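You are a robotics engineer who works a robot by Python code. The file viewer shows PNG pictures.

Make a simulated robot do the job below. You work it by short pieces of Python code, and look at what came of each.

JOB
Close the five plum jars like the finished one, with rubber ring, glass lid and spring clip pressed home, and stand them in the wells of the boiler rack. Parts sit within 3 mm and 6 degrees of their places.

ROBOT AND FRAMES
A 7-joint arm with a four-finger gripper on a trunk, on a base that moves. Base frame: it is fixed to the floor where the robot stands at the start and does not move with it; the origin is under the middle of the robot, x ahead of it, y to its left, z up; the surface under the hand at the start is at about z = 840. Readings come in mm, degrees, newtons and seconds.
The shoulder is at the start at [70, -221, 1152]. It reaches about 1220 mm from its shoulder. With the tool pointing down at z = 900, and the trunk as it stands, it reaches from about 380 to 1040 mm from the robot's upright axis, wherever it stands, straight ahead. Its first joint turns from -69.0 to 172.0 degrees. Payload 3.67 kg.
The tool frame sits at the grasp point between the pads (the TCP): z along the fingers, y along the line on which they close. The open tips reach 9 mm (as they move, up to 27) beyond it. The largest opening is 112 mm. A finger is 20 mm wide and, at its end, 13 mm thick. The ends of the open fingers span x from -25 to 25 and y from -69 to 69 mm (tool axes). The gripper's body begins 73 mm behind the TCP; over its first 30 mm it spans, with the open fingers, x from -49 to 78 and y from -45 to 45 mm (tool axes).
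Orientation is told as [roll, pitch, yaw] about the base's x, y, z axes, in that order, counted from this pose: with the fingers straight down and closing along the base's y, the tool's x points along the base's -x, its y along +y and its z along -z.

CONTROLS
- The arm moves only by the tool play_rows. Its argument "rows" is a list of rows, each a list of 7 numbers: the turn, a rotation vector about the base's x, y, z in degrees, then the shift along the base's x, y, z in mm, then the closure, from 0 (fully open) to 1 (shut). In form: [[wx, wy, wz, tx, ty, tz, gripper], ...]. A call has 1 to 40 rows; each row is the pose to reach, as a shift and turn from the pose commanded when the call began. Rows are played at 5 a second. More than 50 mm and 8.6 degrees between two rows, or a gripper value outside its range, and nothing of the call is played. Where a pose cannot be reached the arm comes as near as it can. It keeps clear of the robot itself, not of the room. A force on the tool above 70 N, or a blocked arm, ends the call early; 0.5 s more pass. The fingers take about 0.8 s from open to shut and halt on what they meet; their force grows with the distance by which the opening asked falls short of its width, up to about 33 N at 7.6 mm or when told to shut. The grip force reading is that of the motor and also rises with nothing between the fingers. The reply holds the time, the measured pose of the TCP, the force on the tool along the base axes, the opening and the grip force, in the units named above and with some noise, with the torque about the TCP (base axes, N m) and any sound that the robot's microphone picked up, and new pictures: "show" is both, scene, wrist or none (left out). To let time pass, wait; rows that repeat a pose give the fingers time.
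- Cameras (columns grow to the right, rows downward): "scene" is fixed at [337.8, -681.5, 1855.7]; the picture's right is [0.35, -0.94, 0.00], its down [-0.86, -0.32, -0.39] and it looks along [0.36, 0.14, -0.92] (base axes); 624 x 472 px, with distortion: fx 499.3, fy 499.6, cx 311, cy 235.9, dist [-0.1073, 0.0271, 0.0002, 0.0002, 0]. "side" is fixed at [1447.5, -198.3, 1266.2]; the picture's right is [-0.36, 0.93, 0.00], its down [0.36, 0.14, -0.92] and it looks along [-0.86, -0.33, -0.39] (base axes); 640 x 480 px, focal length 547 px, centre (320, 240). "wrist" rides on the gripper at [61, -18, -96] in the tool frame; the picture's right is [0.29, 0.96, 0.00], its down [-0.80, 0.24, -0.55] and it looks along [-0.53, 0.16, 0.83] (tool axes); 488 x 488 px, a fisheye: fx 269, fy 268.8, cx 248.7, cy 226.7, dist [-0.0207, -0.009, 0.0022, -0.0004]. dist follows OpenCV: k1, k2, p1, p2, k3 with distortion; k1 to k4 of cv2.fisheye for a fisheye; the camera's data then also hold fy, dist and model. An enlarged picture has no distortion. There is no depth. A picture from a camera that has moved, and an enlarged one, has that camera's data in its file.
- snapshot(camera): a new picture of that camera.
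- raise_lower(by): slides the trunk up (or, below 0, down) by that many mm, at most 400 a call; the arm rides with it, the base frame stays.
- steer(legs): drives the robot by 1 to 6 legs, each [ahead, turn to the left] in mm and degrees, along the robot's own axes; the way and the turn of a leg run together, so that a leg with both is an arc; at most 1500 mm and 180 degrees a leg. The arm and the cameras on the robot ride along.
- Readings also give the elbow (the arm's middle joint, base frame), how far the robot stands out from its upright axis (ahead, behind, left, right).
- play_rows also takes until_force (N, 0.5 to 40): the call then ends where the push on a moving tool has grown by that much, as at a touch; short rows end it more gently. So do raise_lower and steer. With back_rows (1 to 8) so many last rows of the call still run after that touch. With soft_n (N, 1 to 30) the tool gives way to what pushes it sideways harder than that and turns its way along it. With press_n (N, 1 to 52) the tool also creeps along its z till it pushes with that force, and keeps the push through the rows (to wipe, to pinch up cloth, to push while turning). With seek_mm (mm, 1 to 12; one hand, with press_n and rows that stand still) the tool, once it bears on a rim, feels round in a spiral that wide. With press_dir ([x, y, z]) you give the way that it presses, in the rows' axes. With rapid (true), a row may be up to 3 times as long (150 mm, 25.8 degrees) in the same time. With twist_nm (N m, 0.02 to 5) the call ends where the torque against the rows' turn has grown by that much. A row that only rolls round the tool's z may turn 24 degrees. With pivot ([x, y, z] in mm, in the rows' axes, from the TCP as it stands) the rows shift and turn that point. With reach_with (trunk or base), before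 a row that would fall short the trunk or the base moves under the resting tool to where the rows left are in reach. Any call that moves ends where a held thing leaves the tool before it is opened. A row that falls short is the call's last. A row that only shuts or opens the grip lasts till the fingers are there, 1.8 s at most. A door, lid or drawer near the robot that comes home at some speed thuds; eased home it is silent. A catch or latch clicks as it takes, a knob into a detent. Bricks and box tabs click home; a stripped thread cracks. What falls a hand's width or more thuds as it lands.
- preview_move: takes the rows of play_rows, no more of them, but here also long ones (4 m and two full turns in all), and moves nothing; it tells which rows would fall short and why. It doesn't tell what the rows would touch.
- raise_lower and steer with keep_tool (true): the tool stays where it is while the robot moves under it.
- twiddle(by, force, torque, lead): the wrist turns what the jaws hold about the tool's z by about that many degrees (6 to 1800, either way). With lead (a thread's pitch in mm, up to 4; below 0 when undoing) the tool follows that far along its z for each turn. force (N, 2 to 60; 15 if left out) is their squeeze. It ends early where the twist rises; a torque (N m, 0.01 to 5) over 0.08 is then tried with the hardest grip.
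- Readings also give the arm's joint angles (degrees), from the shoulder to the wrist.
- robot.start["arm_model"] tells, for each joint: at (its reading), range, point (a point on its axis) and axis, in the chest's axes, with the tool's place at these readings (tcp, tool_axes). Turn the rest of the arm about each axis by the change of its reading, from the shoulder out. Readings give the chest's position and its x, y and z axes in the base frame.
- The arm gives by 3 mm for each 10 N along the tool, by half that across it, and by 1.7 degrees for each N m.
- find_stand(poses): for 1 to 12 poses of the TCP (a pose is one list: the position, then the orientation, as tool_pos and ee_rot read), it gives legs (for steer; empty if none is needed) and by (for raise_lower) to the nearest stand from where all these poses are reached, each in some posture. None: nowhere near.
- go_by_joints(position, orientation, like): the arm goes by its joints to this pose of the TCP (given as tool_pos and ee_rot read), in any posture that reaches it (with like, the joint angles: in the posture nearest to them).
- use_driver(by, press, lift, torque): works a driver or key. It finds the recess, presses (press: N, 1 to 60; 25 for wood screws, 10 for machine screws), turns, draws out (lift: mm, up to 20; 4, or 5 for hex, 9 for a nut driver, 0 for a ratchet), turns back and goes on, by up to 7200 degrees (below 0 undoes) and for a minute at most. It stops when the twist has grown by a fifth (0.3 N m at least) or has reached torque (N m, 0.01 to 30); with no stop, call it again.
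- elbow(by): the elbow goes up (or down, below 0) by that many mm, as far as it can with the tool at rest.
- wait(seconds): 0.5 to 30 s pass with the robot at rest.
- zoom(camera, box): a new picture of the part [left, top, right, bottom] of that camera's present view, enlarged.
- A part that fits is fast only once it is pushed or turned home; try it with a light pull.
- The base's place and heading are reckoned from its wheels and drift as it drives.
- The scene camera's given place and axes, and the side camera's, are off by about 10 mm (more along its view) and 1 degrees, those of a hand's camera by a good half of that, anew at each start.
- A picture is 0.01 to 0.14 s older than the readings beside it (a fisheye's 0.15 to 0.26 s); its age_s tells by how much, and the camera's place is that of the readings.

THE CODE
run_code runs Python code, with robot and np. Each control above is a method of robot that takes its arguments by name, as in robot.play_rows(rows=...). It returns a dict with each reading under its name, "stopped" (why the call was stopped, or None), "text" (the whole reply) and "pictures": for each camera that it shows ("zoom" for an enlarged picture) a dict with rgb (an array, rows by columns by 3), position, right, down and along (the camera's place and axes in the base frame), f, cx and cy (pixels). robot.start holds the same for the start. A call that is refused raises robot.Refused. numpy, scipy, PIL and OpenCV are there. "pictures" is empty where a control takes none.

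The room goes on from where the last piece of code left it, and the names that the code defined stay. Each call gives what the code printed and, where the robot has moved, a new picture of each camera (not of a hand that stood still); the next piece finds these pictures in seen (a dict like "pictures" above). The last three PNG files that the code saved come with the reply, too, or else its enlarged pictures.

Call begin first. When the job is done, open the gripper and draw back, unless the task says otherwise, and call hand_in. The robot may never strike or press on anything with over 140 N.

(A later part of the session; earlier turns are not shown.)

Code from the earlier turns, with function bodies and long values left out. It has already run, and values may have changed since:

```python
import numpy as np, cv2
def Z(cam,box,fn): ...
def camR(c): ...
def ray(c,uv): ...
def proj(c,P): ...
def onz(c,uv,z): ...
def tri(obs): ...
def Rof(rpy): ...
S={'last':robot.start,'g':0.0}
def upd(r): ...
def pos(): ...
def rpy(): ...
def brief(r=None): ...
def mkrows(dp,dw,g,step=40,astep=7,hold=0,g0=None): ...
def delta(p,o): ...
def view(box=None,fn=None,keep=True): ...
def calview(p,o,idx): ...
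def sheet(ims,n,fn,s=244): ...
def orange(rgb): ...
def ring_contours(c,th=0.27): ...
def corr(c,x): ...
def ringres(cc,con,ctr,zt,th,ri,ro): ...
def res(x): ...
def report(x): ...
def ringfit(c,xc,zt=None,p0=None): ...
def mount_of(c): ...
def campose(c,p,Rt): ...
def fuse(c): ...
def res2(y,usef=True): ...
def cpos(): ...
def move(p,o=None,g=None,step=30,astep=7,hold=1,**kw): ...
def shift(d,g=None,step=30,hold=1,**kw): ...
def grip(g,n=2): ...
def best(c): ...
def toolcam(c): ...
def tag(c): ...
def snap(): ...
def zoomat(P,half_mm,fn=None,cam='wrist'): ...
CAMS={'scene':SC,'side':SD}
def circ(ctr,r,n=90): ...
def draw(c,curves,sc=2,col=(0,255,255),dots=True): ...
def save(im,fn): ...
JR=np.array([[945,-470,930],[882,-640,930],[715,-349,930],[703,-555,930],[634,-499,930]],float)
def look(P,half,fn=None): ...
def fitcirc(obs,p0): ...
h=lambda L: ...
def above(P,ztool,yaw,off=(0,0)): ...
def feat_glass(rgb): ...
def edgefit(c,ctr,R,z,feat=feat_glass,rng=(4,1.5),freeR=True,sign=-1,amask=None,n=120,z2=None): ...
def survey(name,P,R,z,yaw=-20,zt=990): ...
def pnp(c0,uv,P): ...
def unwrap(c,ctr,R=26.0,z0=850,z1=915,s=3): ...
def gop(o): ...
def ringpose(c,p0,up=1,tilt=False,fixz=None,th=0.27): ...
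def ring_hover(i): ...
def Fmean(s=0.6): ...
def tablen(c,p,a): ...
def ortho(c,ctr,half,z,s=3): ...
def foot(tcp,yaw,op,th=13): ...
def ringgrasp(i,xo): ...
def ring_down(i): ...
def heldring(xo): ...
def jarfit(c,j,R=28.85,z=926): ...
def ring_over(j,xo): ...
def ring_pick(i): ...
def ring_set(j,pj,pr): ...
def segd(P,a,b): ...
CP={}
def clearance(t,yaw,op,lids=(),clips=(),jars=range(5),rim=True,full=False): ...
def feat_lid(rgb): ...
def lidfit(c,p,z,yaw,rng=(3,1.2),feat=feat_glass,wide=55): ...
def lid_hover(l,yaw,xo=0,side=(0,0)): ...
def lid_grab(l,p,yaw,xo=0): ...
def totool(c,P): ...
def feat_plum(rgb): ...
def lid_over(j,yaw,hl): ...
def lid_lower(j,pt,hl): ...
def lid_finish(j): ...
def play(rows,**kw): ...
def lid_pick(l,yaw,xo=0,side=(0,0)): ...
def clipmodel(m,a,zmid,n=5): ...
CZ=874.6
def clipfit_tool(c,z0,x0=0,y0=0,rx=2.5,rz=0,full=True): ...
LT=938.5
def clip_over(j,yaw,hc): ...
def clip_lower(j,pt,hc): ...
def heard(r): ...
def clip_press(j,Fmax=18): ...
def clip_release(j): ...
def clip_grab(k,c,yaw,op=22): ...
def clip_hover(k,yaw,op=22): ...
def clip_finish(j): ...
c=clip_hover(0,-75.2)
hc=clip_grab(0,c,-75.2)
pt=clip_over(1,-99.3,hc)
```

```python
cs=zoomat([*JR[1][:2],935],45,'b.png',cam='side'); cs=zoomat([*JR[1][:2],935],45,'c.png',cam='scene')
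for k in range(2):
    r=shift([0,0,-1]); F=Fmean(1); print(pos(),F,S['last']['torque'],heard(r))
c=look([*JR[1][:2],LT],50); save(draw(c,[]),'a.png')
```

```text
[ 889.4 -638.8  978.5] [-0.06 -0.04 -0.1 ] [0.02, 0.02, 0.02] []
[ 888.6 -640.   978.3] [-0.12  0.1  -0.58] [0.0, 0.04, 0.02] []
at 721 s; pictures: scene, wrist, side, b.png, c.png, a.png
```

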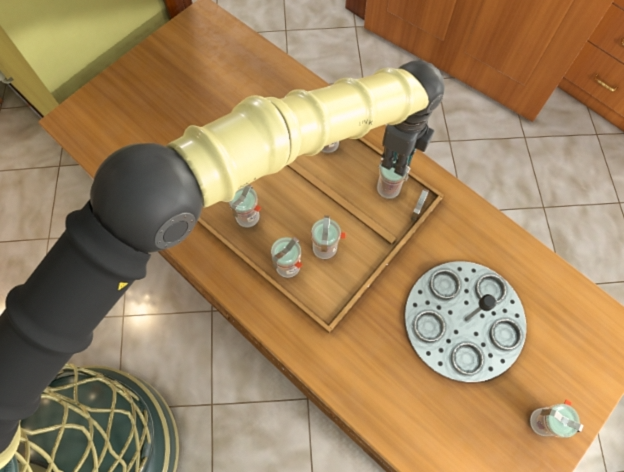

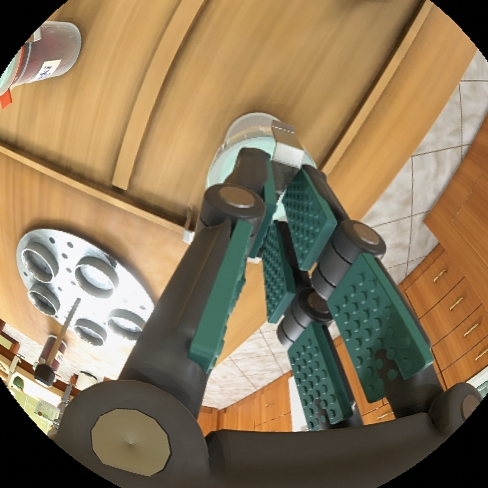

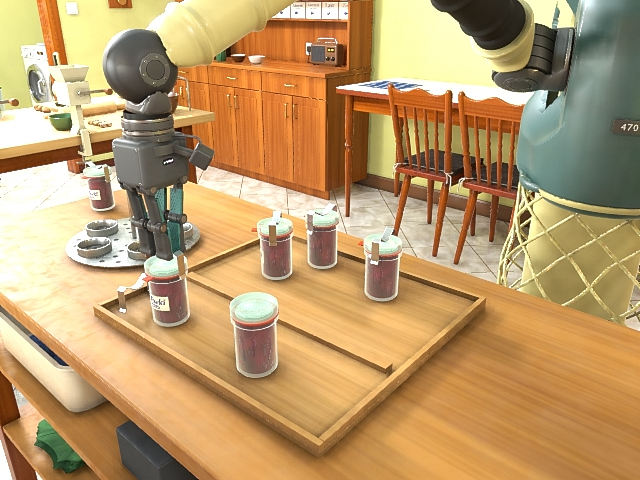

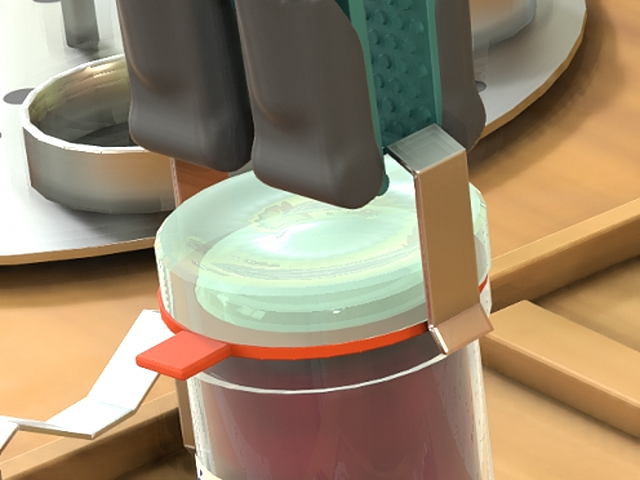

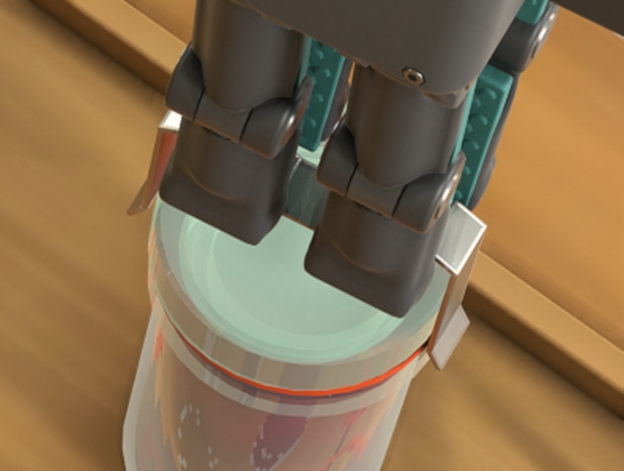

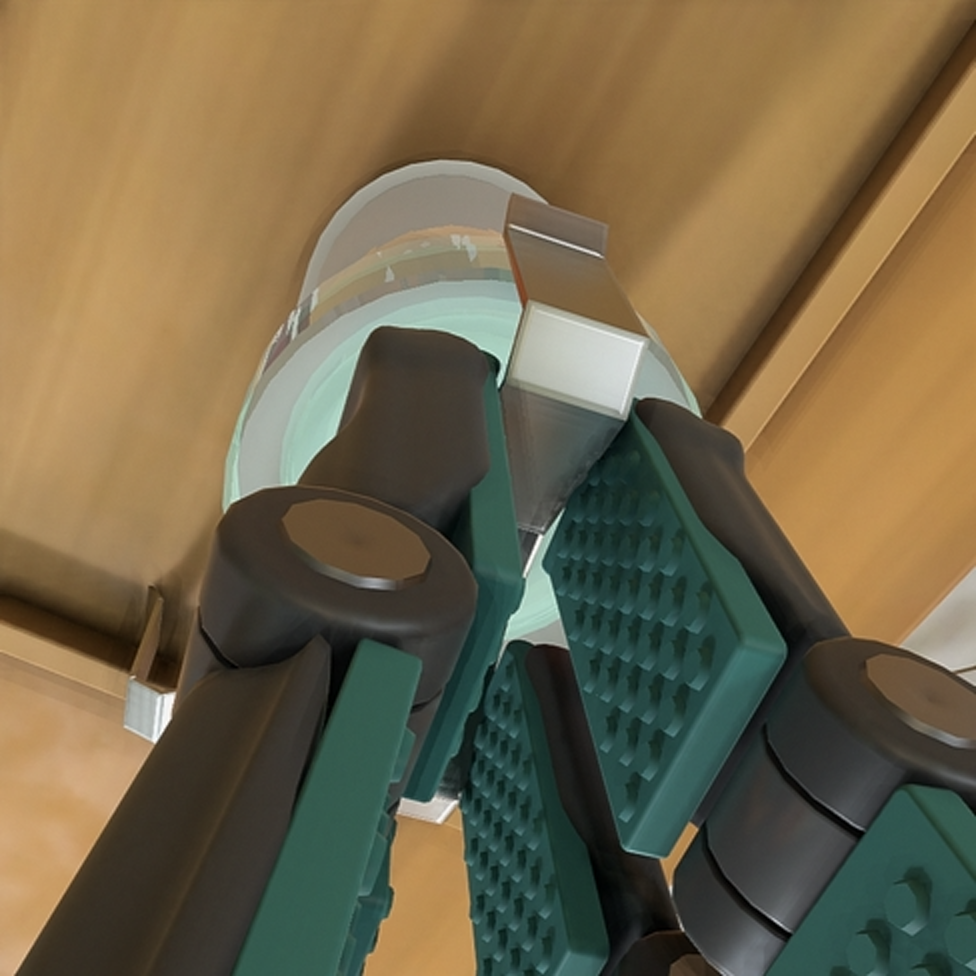

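```python
r=shift([0,0,-12],step=0.8,until_force=4); F=Fmean(); print('touch',pos(),F,S['last']['torque'],heard(r))
cs=zoomat([*JR[1][:2],935],45,'b.png',cam='side')
```

```text
STOPPED: stopped in row 14: the force on the tool changed by as much as was asked; the commanded pose now lies on the row's line, as far along as the tool got
touch [ 888.9 -638.7  971.9] [-0.38 -0.31 -0.01] [-0.01, 0.05, 0.01] ['heard: snap']
at 724 s; pictures: scene, wrist, side, b.png
```

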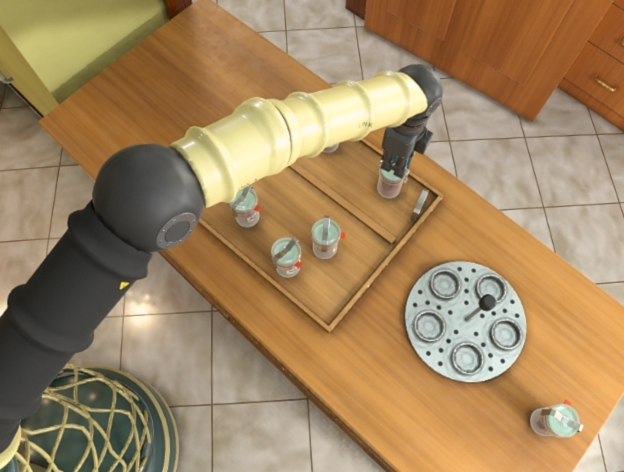

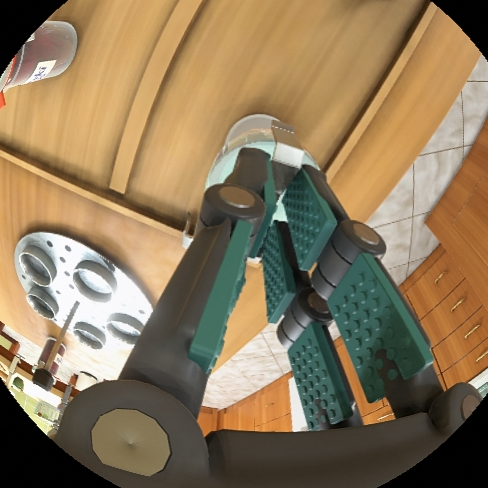

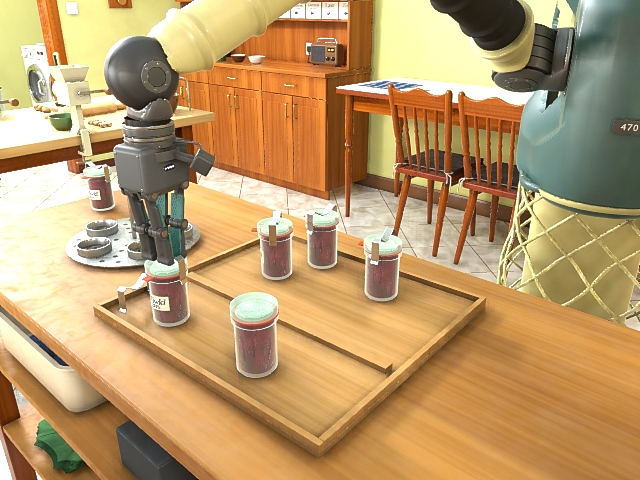

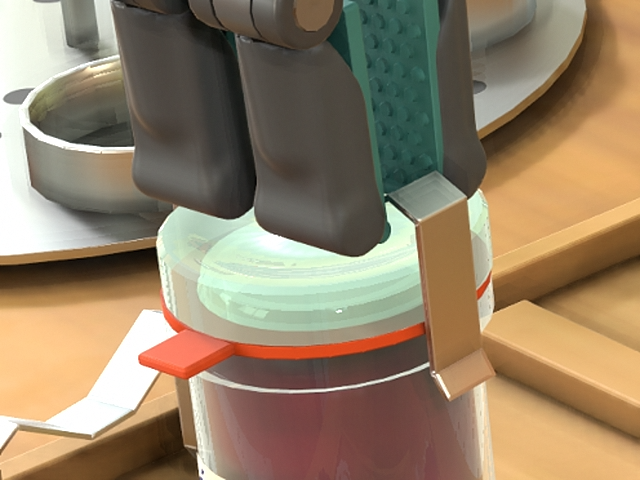

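```python
clip_finish(1)
c=clip_hover(1,-4.3); hc=clip_grab(1,c,-4.3)
pt=clip_over(0,-18.7,hc); print(S['last']['chest axes'])
r=clip_lower(0,pt,hc)
```

```text
press [ 888.9 -638.7  971.8] [ 0.14 -2.11 10.17] []
pull [ 889.1 -639.9  971.5] [-0.3  -0.1  -2.94] []
STOPPED: stopped in row 6: the force on the tool changed by as much as was asked; the commanded pose now lies on the row's line, as far along as the tool got
set [ 888.9 -639.3  971.6] [-0.01 -0.82 -0.39]
expected [-0.27  0.63 47.23] fit [-0.22 -0.97 47.23]
down [-0.85  1.4  28.98] [ 868.2 -718.   903.5]
t 749.3 pos [868.6, -715.5, 902.9] rot [0.2, 0.0, -4.6] F [0.1, -0.4, 0.8] T [0.0, 0.0, 0.01] open 12.2 gf 25.0 stop None
held [-0.25 -0.1  28.9 ]
lid top view [ 950.5 -468.8] [2.2  0.47] 0.87
lid in tool [-0.58 -0.25 61.47] 0.67
[[1.0, 0.0, -0.0004], [0.0, 1.0, 0.0006], [0.0004, -0.0006, 1.0]]
STOPPED: stopped in row 26: the force on the tool changed by as much as was asked; the commanded pose now lies on the row's line, as far along as the tool got
touch [ 949.8 -469.3  969.1] [-1.73  0.    1.16] [0.07, 0.1, 0.05]
['heard: snap']
at 767 s; pictures: scene, wrist, side, k1.png, h.png, a.png
```

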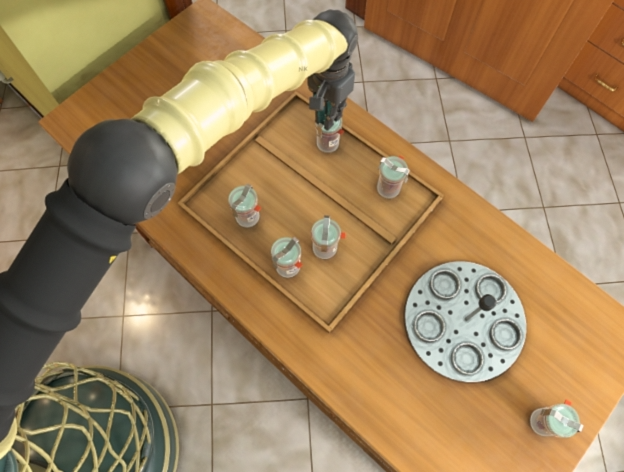

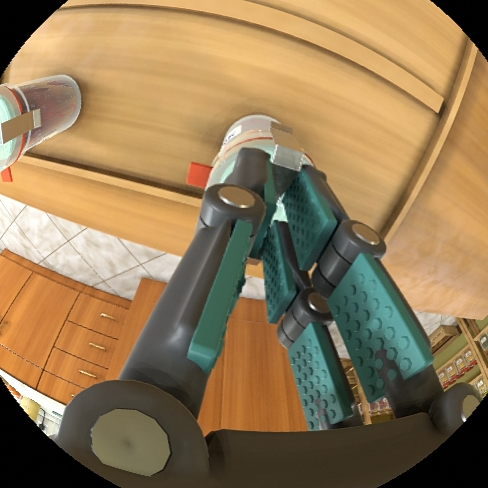

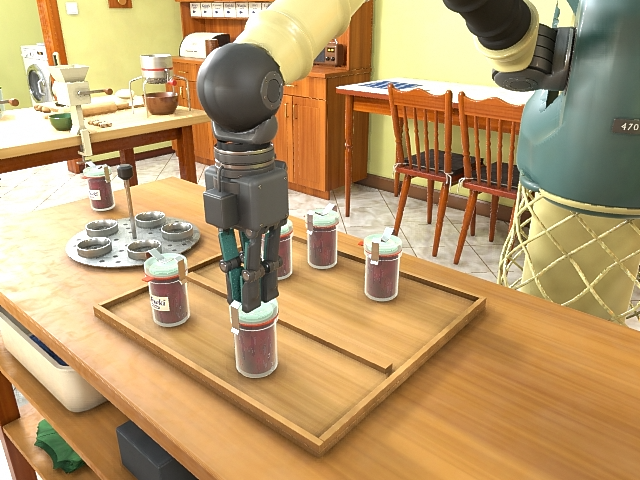

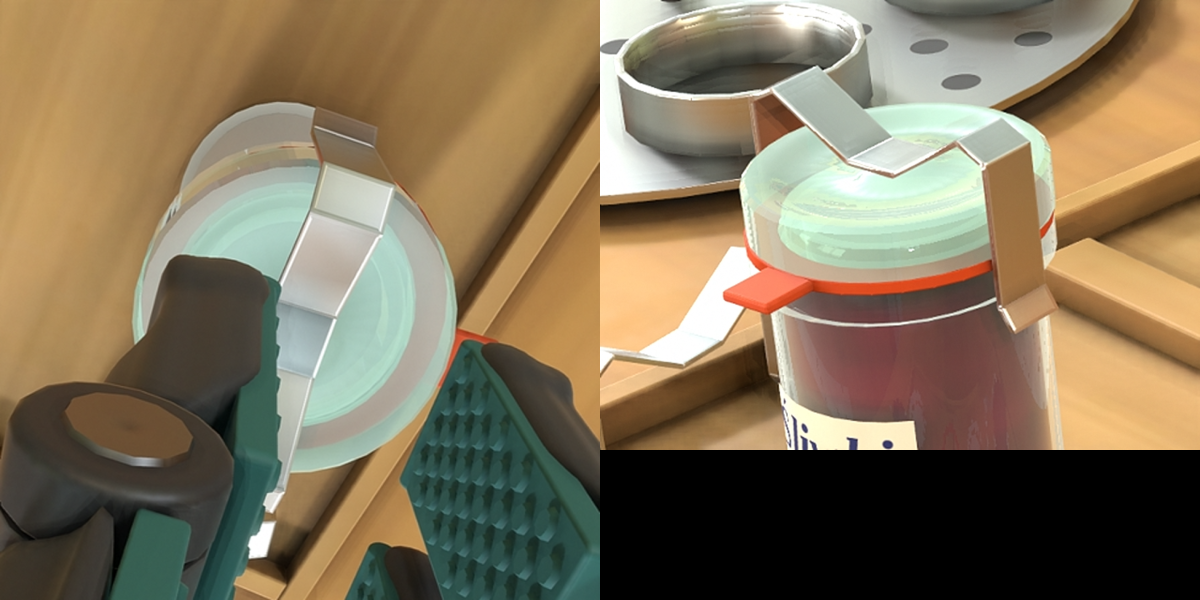

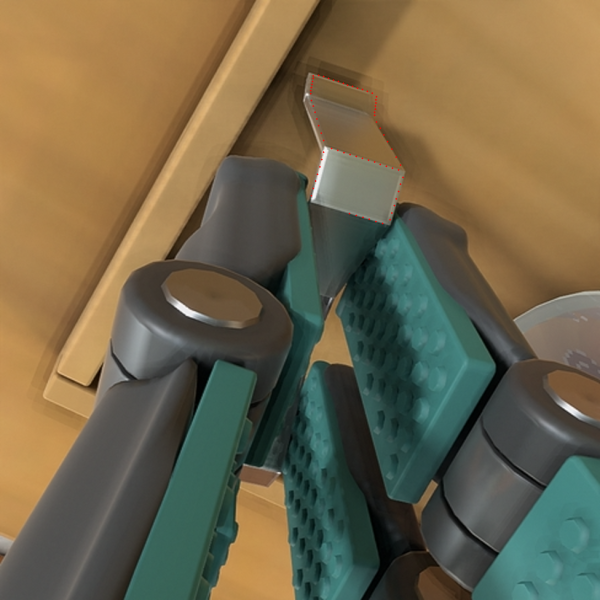

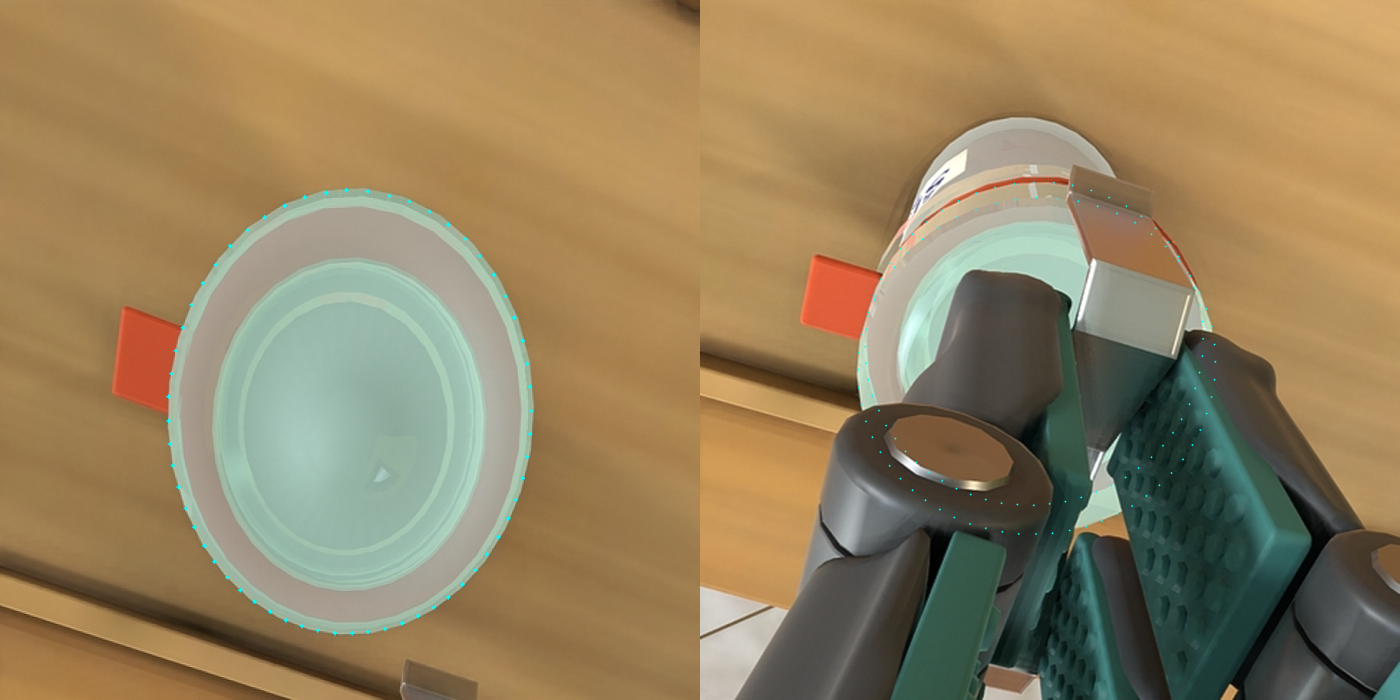

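```python
clip_finish(0)
move([800,-400,1080],-10,g=0); move([560,-230,1130],0); upd(robot.wait(seconds=1)); print(S['last']['text'])
E=onz(CAMS['scene'],[(41,123),(150,247),(280,368),(392,470)],840); print(E)
u=(E[-1]-E[0])[:2]; u/=np.linalg.norm(u); nrm=np.array([-u[1],u[0]]); print(np.degrees(np.arctan2(*nrm[::-1])),E[:,:2]@nrm,(E[0,:2]-[-15,-259])@nrm)
cr=zoomat([660,-890,870],150,'a.png',cam='scene')
```

```text
press [ 950.1 -469.3  969.6] [-2.36 -1.42 11.57] []
pull [ 949.8 -469.1  971.8] [-0.02  0.19 -3.2 ] []
STOPPED: stopped in row 9: the force on the tool changed by as much as was asked; the commanded pose now lies on the row's line, as far along as the tool got
set [ 951.1 -469.2  971.1] [-0.13 -1.34  1.91]
pose off by [-0.2 -3.  -2.8]
t: 785.0
tool_pos: [559.1, -227.6, 1128.6]
ee_rot: [-0.2, 0.0, 0.1]
contact_force: [0.1, 0.6, -0.4]
mean force: [-0.01, 0.2, -0.17]
torque: [-0.01, 0.01, 0.01]
opening: 112.0
grip_force: 0.1
joint angles: [169.5, 11.6, 6.6, 125.3, -17.6, -46.8, 16.7]
elbow: [197.2, -323.5, 1652.4]
trunk travel left (down, up): [-607.0, 233.0]
robot x, y, heading: [-0.3, -1.2, 0.1]
stands out: [624.0, 280.0, 300.0, 394.0]
chest position: [-0.5, -0.2, 1159.0]
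chest axes: [[1.0, 0.0, -0.0001], [0.0, 1.0, 0.0003], [0.0001, -0.0003, 1.0]]
[[ 758.57  228.46  840.  ]
 [ 568.25 -199.35  840.  ]
 [ 436.62 -564.81  840.  ]
 [ 338.87 -831.74  840.  ]]
-21.596916698883632 [621.22 601.73 613.86 621.22] 539.836353999924
at 785 s; pictures: scene, wrist, side, k0.png, a.png
```

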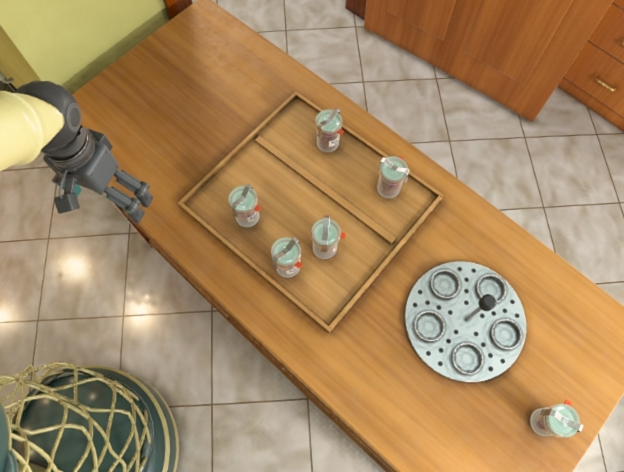

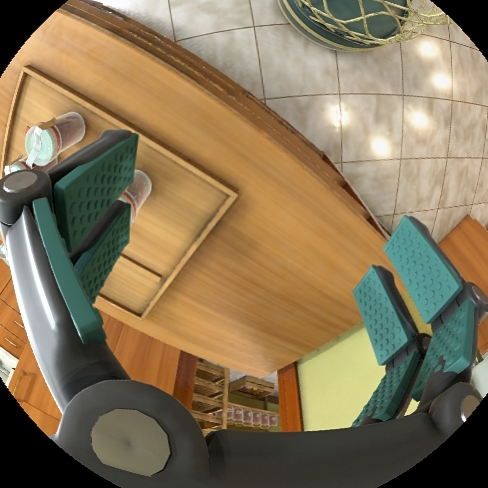

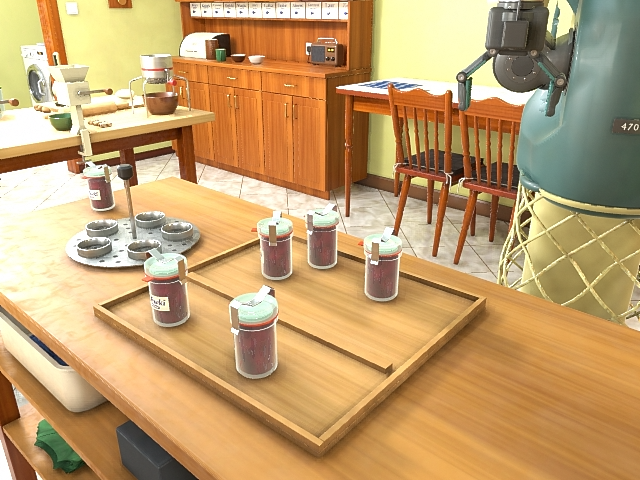

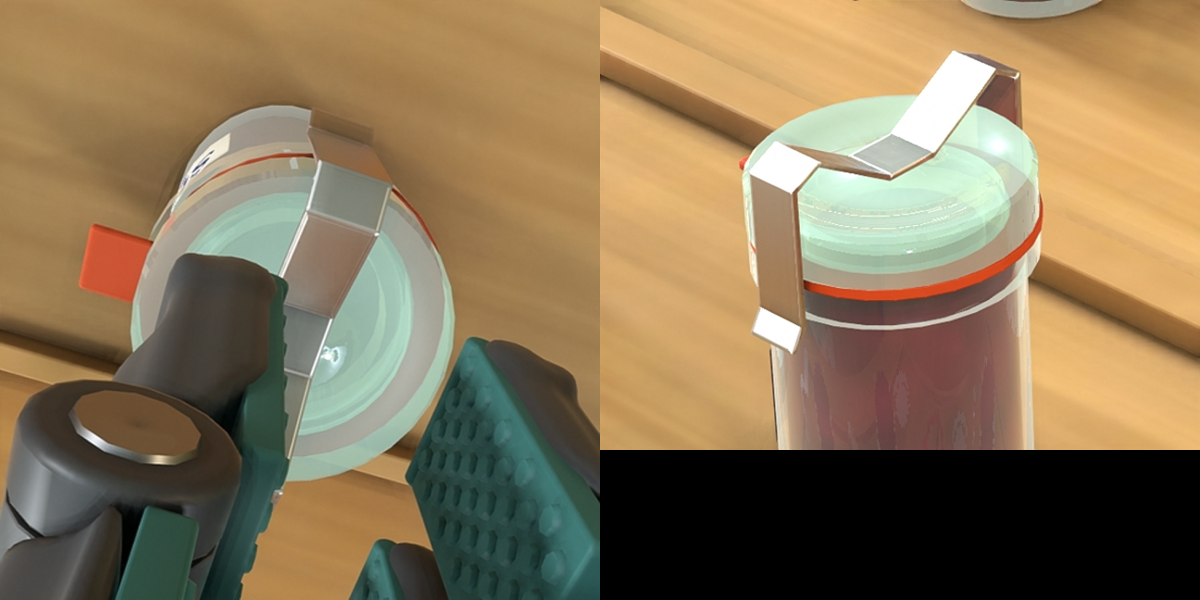

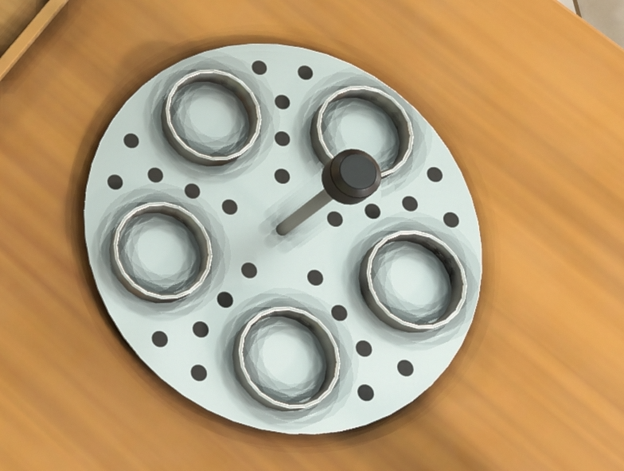

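```python
print(onz(CAMS['side'],[(393,241),(430,231),(437,255),(457,263),(347,215),(490,247)],0))
WL=onz(cr,[(212,115),(162,251),(289,358),(416,280),(364,131)],862); print(WL)
sc=Z('side',[330,60,640,330],'a.png')
```

```text
[[-1477.6   -843.85     0.  ]
 [-1717.08  -669.13     0.  ]
 [-1373.71  -567.02     0.  ]
 [-1309.06  -448.19     0.  ]
 [-1795.47 -1235.       0.  ]
 [-1599.34  -300.83     0.  ]]
[[ 714.53 -817.28  862.  ]
 [ 618.37 -812.52  862.  ]
 [ 583.86 -902.25  862.  ]
 [ 658.3  -962.57  862.  ]
 [ 739.67 -910.15  862.  ]]
at 785 s; pictures: a.png
```

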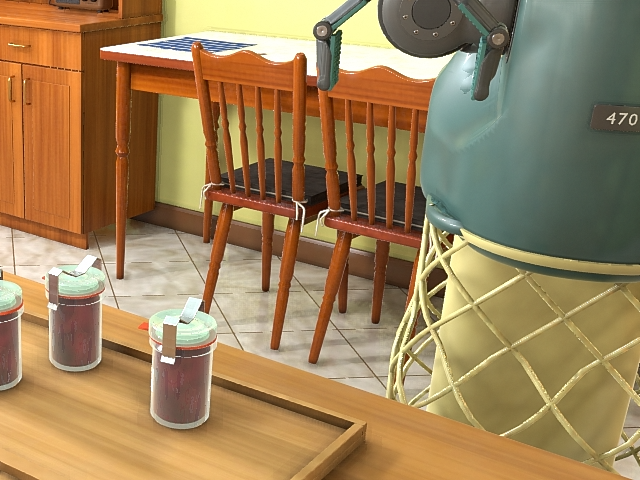

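```python
r=upd(robot.steer(legs=[[0,-83],[262,0],[0,65]])); print(r['text'])
upd(robot.wait(seconds=1)); S['cp']=pos(); S['cR']=Rof(rpy()); S['n']=1; S['o']=list(rpy())
```

```text
t: 793.2
tool_pos: [508.5, -634.4, 1129.3]
ee_rot: [-0.2, 0.1, -16.6]
contact_force: [-0.3, -0.3, -0.9]
torque: [0.05, -0.03, -0.02]
opening: 112.0
grip_force: 0.0
joint angles: [169.5, 11.5, 6.5, 125.4, -17.6, -46.7, 16.6]
elbow: [140.0, -620.4, 1652.8]
trunk travel left (down, up): [-607.0, 233.0]
robot x, y, heading: [38.9, -254.9, -16.7]
stands out: [624.0, 280.0, 300.0, 394.0]
chest position: [38.4, -255.4, 1159.0]
chest axes: [[0.958, -0.2868, 0.0002], [0.2868, 0.958, 0.0006], [-0.0004, -0.0005, 1.0]]
at 794 s; pictures: scene, wrist, side
```

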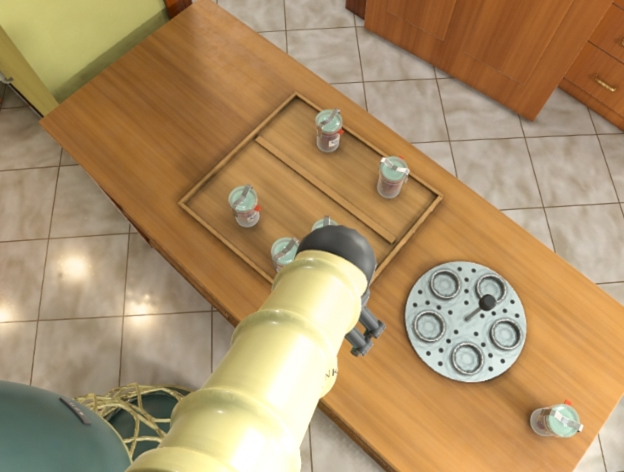

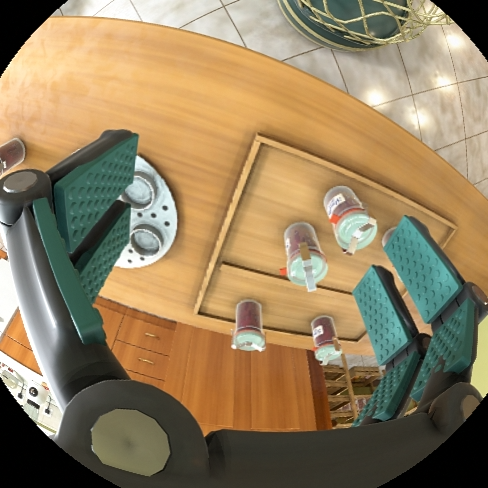

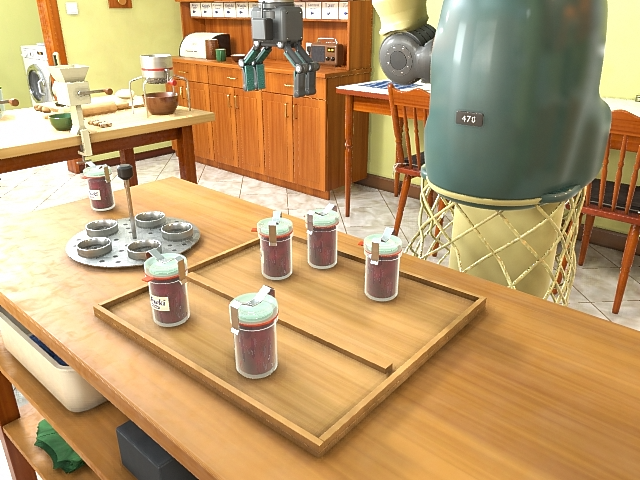

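```python
WV=[]
for i in (1,0,4,3,2):
    move(above(WL[i],1050,-20),-20); c=look(WL[i],48); WV.append((i,c)); print(i,S['last']['chest axes'][2])
WV=dict(WV)
sheet([draw(WV[i],[circ(WL[i],30,24)],sc=1) for i in range(5)],3,'a.png',488)
cw=snap()
csr=zoomat([660,-885,900],150,'b.png',cam='side')
```

```text
1 [0.0, -0.0005, 1.0]
0 [0.0001, -0.0005, 1.0]
4 [0.0001, -0.0005, 1.0]
3 [0.0, -0.0005, 1.0]
2 [0.0001, -0.0005, 1.0]
at 806 s; pictures: scene, wrist, side, a.png, b.png
```

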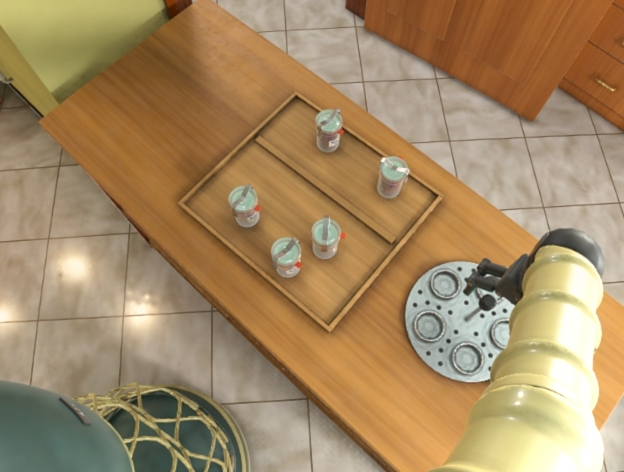

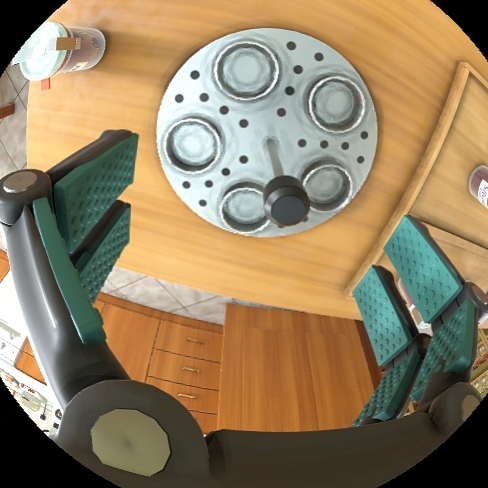

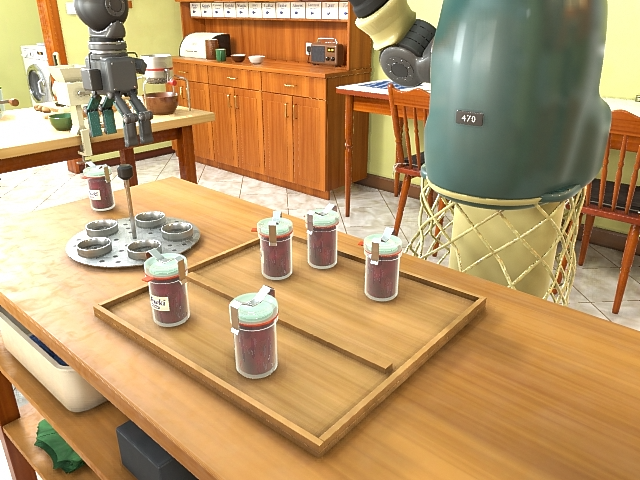

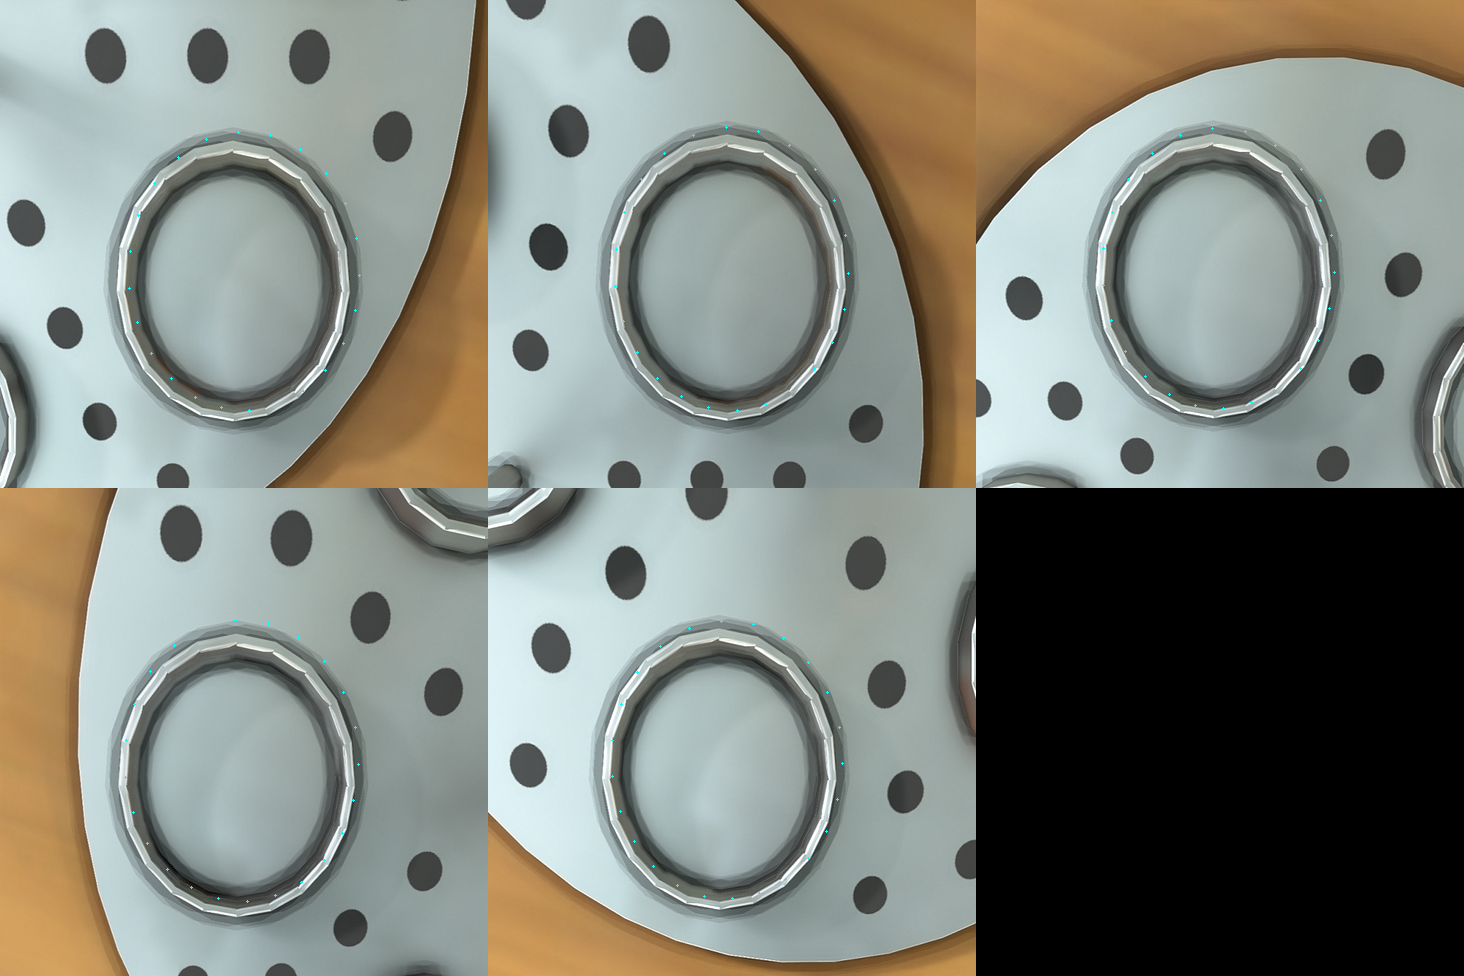

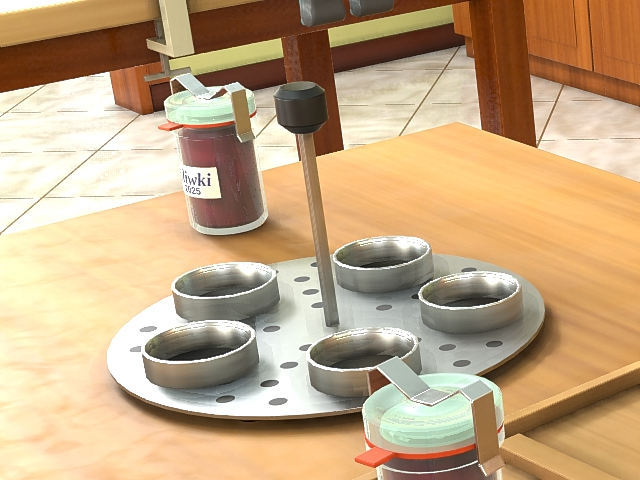

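```python
def feat_br(rgb): return cv2.GaussianBlur(rgb.astype(np.float32).mean(2),(0,0),0.7)
print('plate hole',tri([(WV[0],(105,55)),(WV[1],(136,477))]),tri([(WV[0],(26,222)),(WV[4],(378,74))]))
print('knob top',tri([(cw,(289,209)),(csr,(300,88))]),'foot',tri([(cw,(269,141)),(csr,(331,324))]))
print('well top',tri([(WV[4],(231,290)),(csr,(199,341))]),tri([(WV[1],(240,287)),(csr,(471,289))]))
cen={0:(233,290),1:(240,288),2:(239,287),3:(238,295),4:(231,290)}
ims=[]
for i in range(5):
    p=onz(WV[i],[cen[i]],864)[0]
    ctr,R,q,n=edgefit(WV[i],p,29.7,864,feat=feat_br,rng=(2,1.0)); 
    c2,R2,q2,n=edgefit(WV[i],ctr,27.7,864,feat=feat_br,rng=(1.2,0.8),sign=1)
    print(i,ctr,round(R,2),q,c2,round(R2,2),q2,ctr-WL[i][:2]); WL[i]=[*(ctr+c2)/2,864]
    ims.append(draw(WV[i],[circ(WL[i],R,36),circ(WL[i]-[0,0,16],25.8,36)],sc=2))
RC=WL.mean(0); print(RC,np.linalg.norm(WL-RC,axis=1),np.degrees(np.arctan2(*(WL-RC)[:,[1,0]].T)))
save(ims[0],'a.png')
```

```text
plate hole (array([ 666.68, -848.48,  845.91]), array([0.77, 0.77])) (array([ 698.86, -874.02,  850.36]), array([0.05, 0.05]))
knob top (array([ 664.34, -881.27,  993.25]), array([0.55, 0.55])) foot (array([ 663.24, -883.17,  847.48]), array([0.57, 0.57]))
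well top (array([ 740.45, -911.3 ,  862.64]), array([1.31, 1.31])) (array([ 619.48, -812.81,  864.21]), array([0.85, 0.85]))
0 [ 716.55 -820.29] 30.03 1.0 [ 716.65 -820.39] 27.88 0.9833333333333333 [ 2.01 -3.01]
1 [ 620.2  -813.82] 30.14 1.0 [ 620.31 -813.92] 27.99 0.975 [ 1.84 -1.3 ]
2 [ 585.56 -903.73] 30.19 1.0 [ 585.68 -903.85] 28.04 0.9833333333333333 [ 1.7  -1.48]
3 [ 661.44 -964.04] 30.17 1.0 [ 661.55 -964.16] 28.02 0.9666666666666667 [ 3.15 -1.47]
4 [ 741.63 -912.3 ] 30.2 1.0 [ 741.73 -912.41] 28.03 0.975 [ 1.96 -2.16]
[ 665.13 -882.89  864.  ] [81.01 82.33 82.21 81.29 82.02] [  50.55  123.03 -165.27  -92.56  -21.05]
at 806 s; pictures: a.png
```

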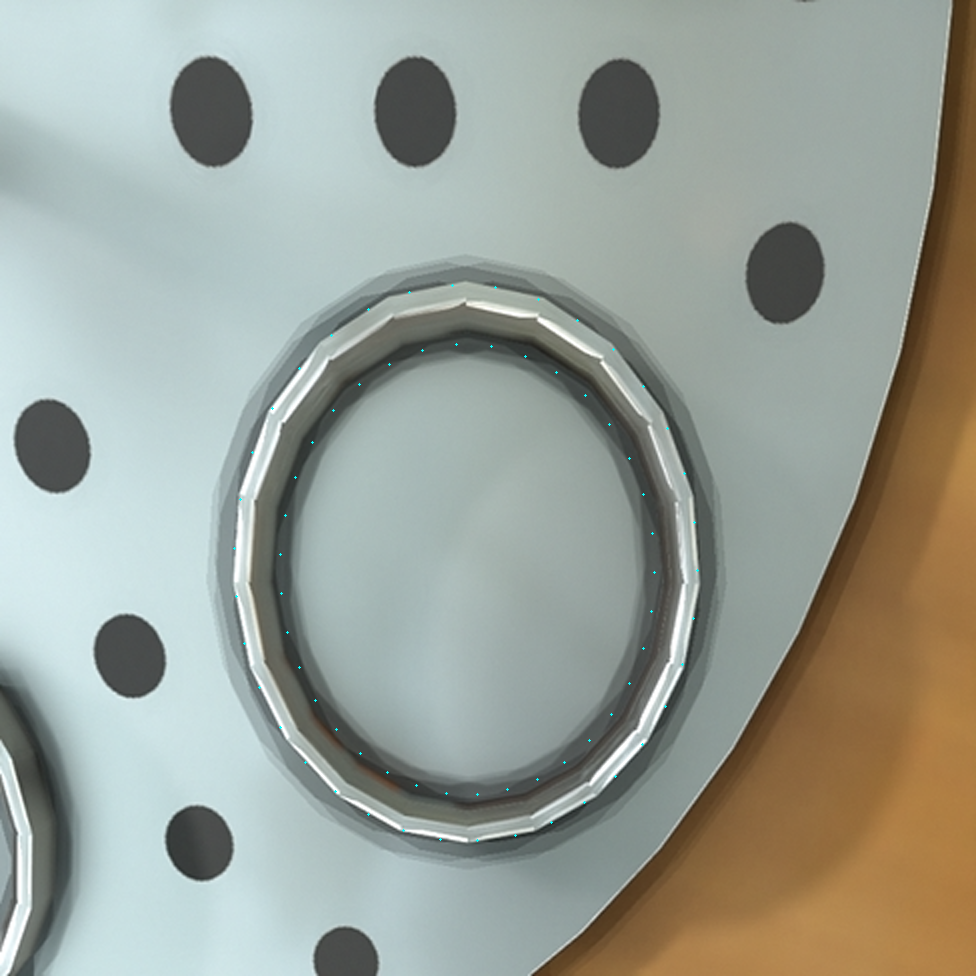

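```python
JY={0:-18.7,1:-99.3,2:-8.7,3:16.1,4:-22.4}; CJ=941.3
def jar_grab(j):
    yaw=JY[j]; p=cpos()
    if p[2]<1040: move([p[0],p[1],1050])
    move(above(JR[j],1050,yaw),yaw,g=gop(22)); move(above(JR[j],1020,yaw),yaw); c=look([*JR[j][:2],LT],45)
    ctr,R,ql,n=edgefit(c,JR[j],28.75,LT,rng=(6,3,1.2),freeR=False); print('jar top view',ctr,ctr-JR[j][:2],round(ql,2)); assert ql>0.5
    JR[j][:2]=ctr; im0=draw(c,clipmodel(ctr,yaw,CJ,3)[2:8]+[circ([*ctr,LT],28.75,40)],col=(255,0,0))
    move([*ctr,1020],yaw); r=move([*ctr,988],yaw,step=5,until_force=3); assert not r['stopped']
    c=look([*ctr,938],48); zt=totool(c,[*ctr,CJ]); b,im=clipfit_tool(c,zt[2],zt[0],zt[1]); print('expected',zt,'fit',b)
    d=S['cR']@np.array([b[0],b[1],0]); assert np.linalg.norm(d)<3
    r=shift([d[0],d[1],-(b[2]-40)],step=3,until_force=3); assert not r['stopped']
    r=shift([0,0,-11.0],step=2,until_force=3)
    if r['stopped']: shift([0,0,1])
    c=look([*ctr,938],45); zt=totool(c,[*ctr,CJ]); b,im=clipfit_tool(c,zt[2],rx=2.5,full=False); print('down',b,pos())
    if abs(b[1])>0.7: shift(S['cR']@np.array([0,b[1],0]))
    play([[0,0,0,0,0,0,gop(o)] for o in (15,12,9,6,0,0,0)]); brief()
    r=shift([0,0,8],step=2); assert not r['stopped']
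    c=look(cpos()-[0,0,30],45); b,im=clipfit_tool(c,29,rz=1.6,rx=2.5,full=False); F=Fmean(); print('held',b,F); assert F[2]<-2
    sheet([im0,im],2,'h.png',600)
    return c
c1=jar_grab(1)
upd(robot.wait(seconds=10)); c2=look(cpos()-[0,0,30],45); print(clipfit_tool(c2,29,rz=1.6,rx=2.5,full=False)[0],Fmean())
sheet([c1['rgb'],c2['rgb']],2,'a.png',600)
```

```text
pose off by [-0.4  -3.83 -2.2 ]
jar top view [ 890.36 -638.73] [1.88 0.16] 0.88
expected [ 0.37  0.22 47.33] fit [-0.63 -0.48 47.33]
down [-0.4  -0.1  29.93] [ 889.4 -639.6  971.3]
t 820.8 pos [889.8, -639.2, 971.5] rot [0.2, 0.0, -99.3] F [-0.8, -0.4, 0.2] T [0.0, 0.04, -0.03] open 11.9 gf 25.2 stop None
held [-0.85 -0.55 29.4 ] [-0.21  0.33 -2.74]
[-0.85 -0.55 29.4 ] [-0.1   0.07 -3.23]
at 834 s; pictures: scene, wrist, side, h.png, a.png
```

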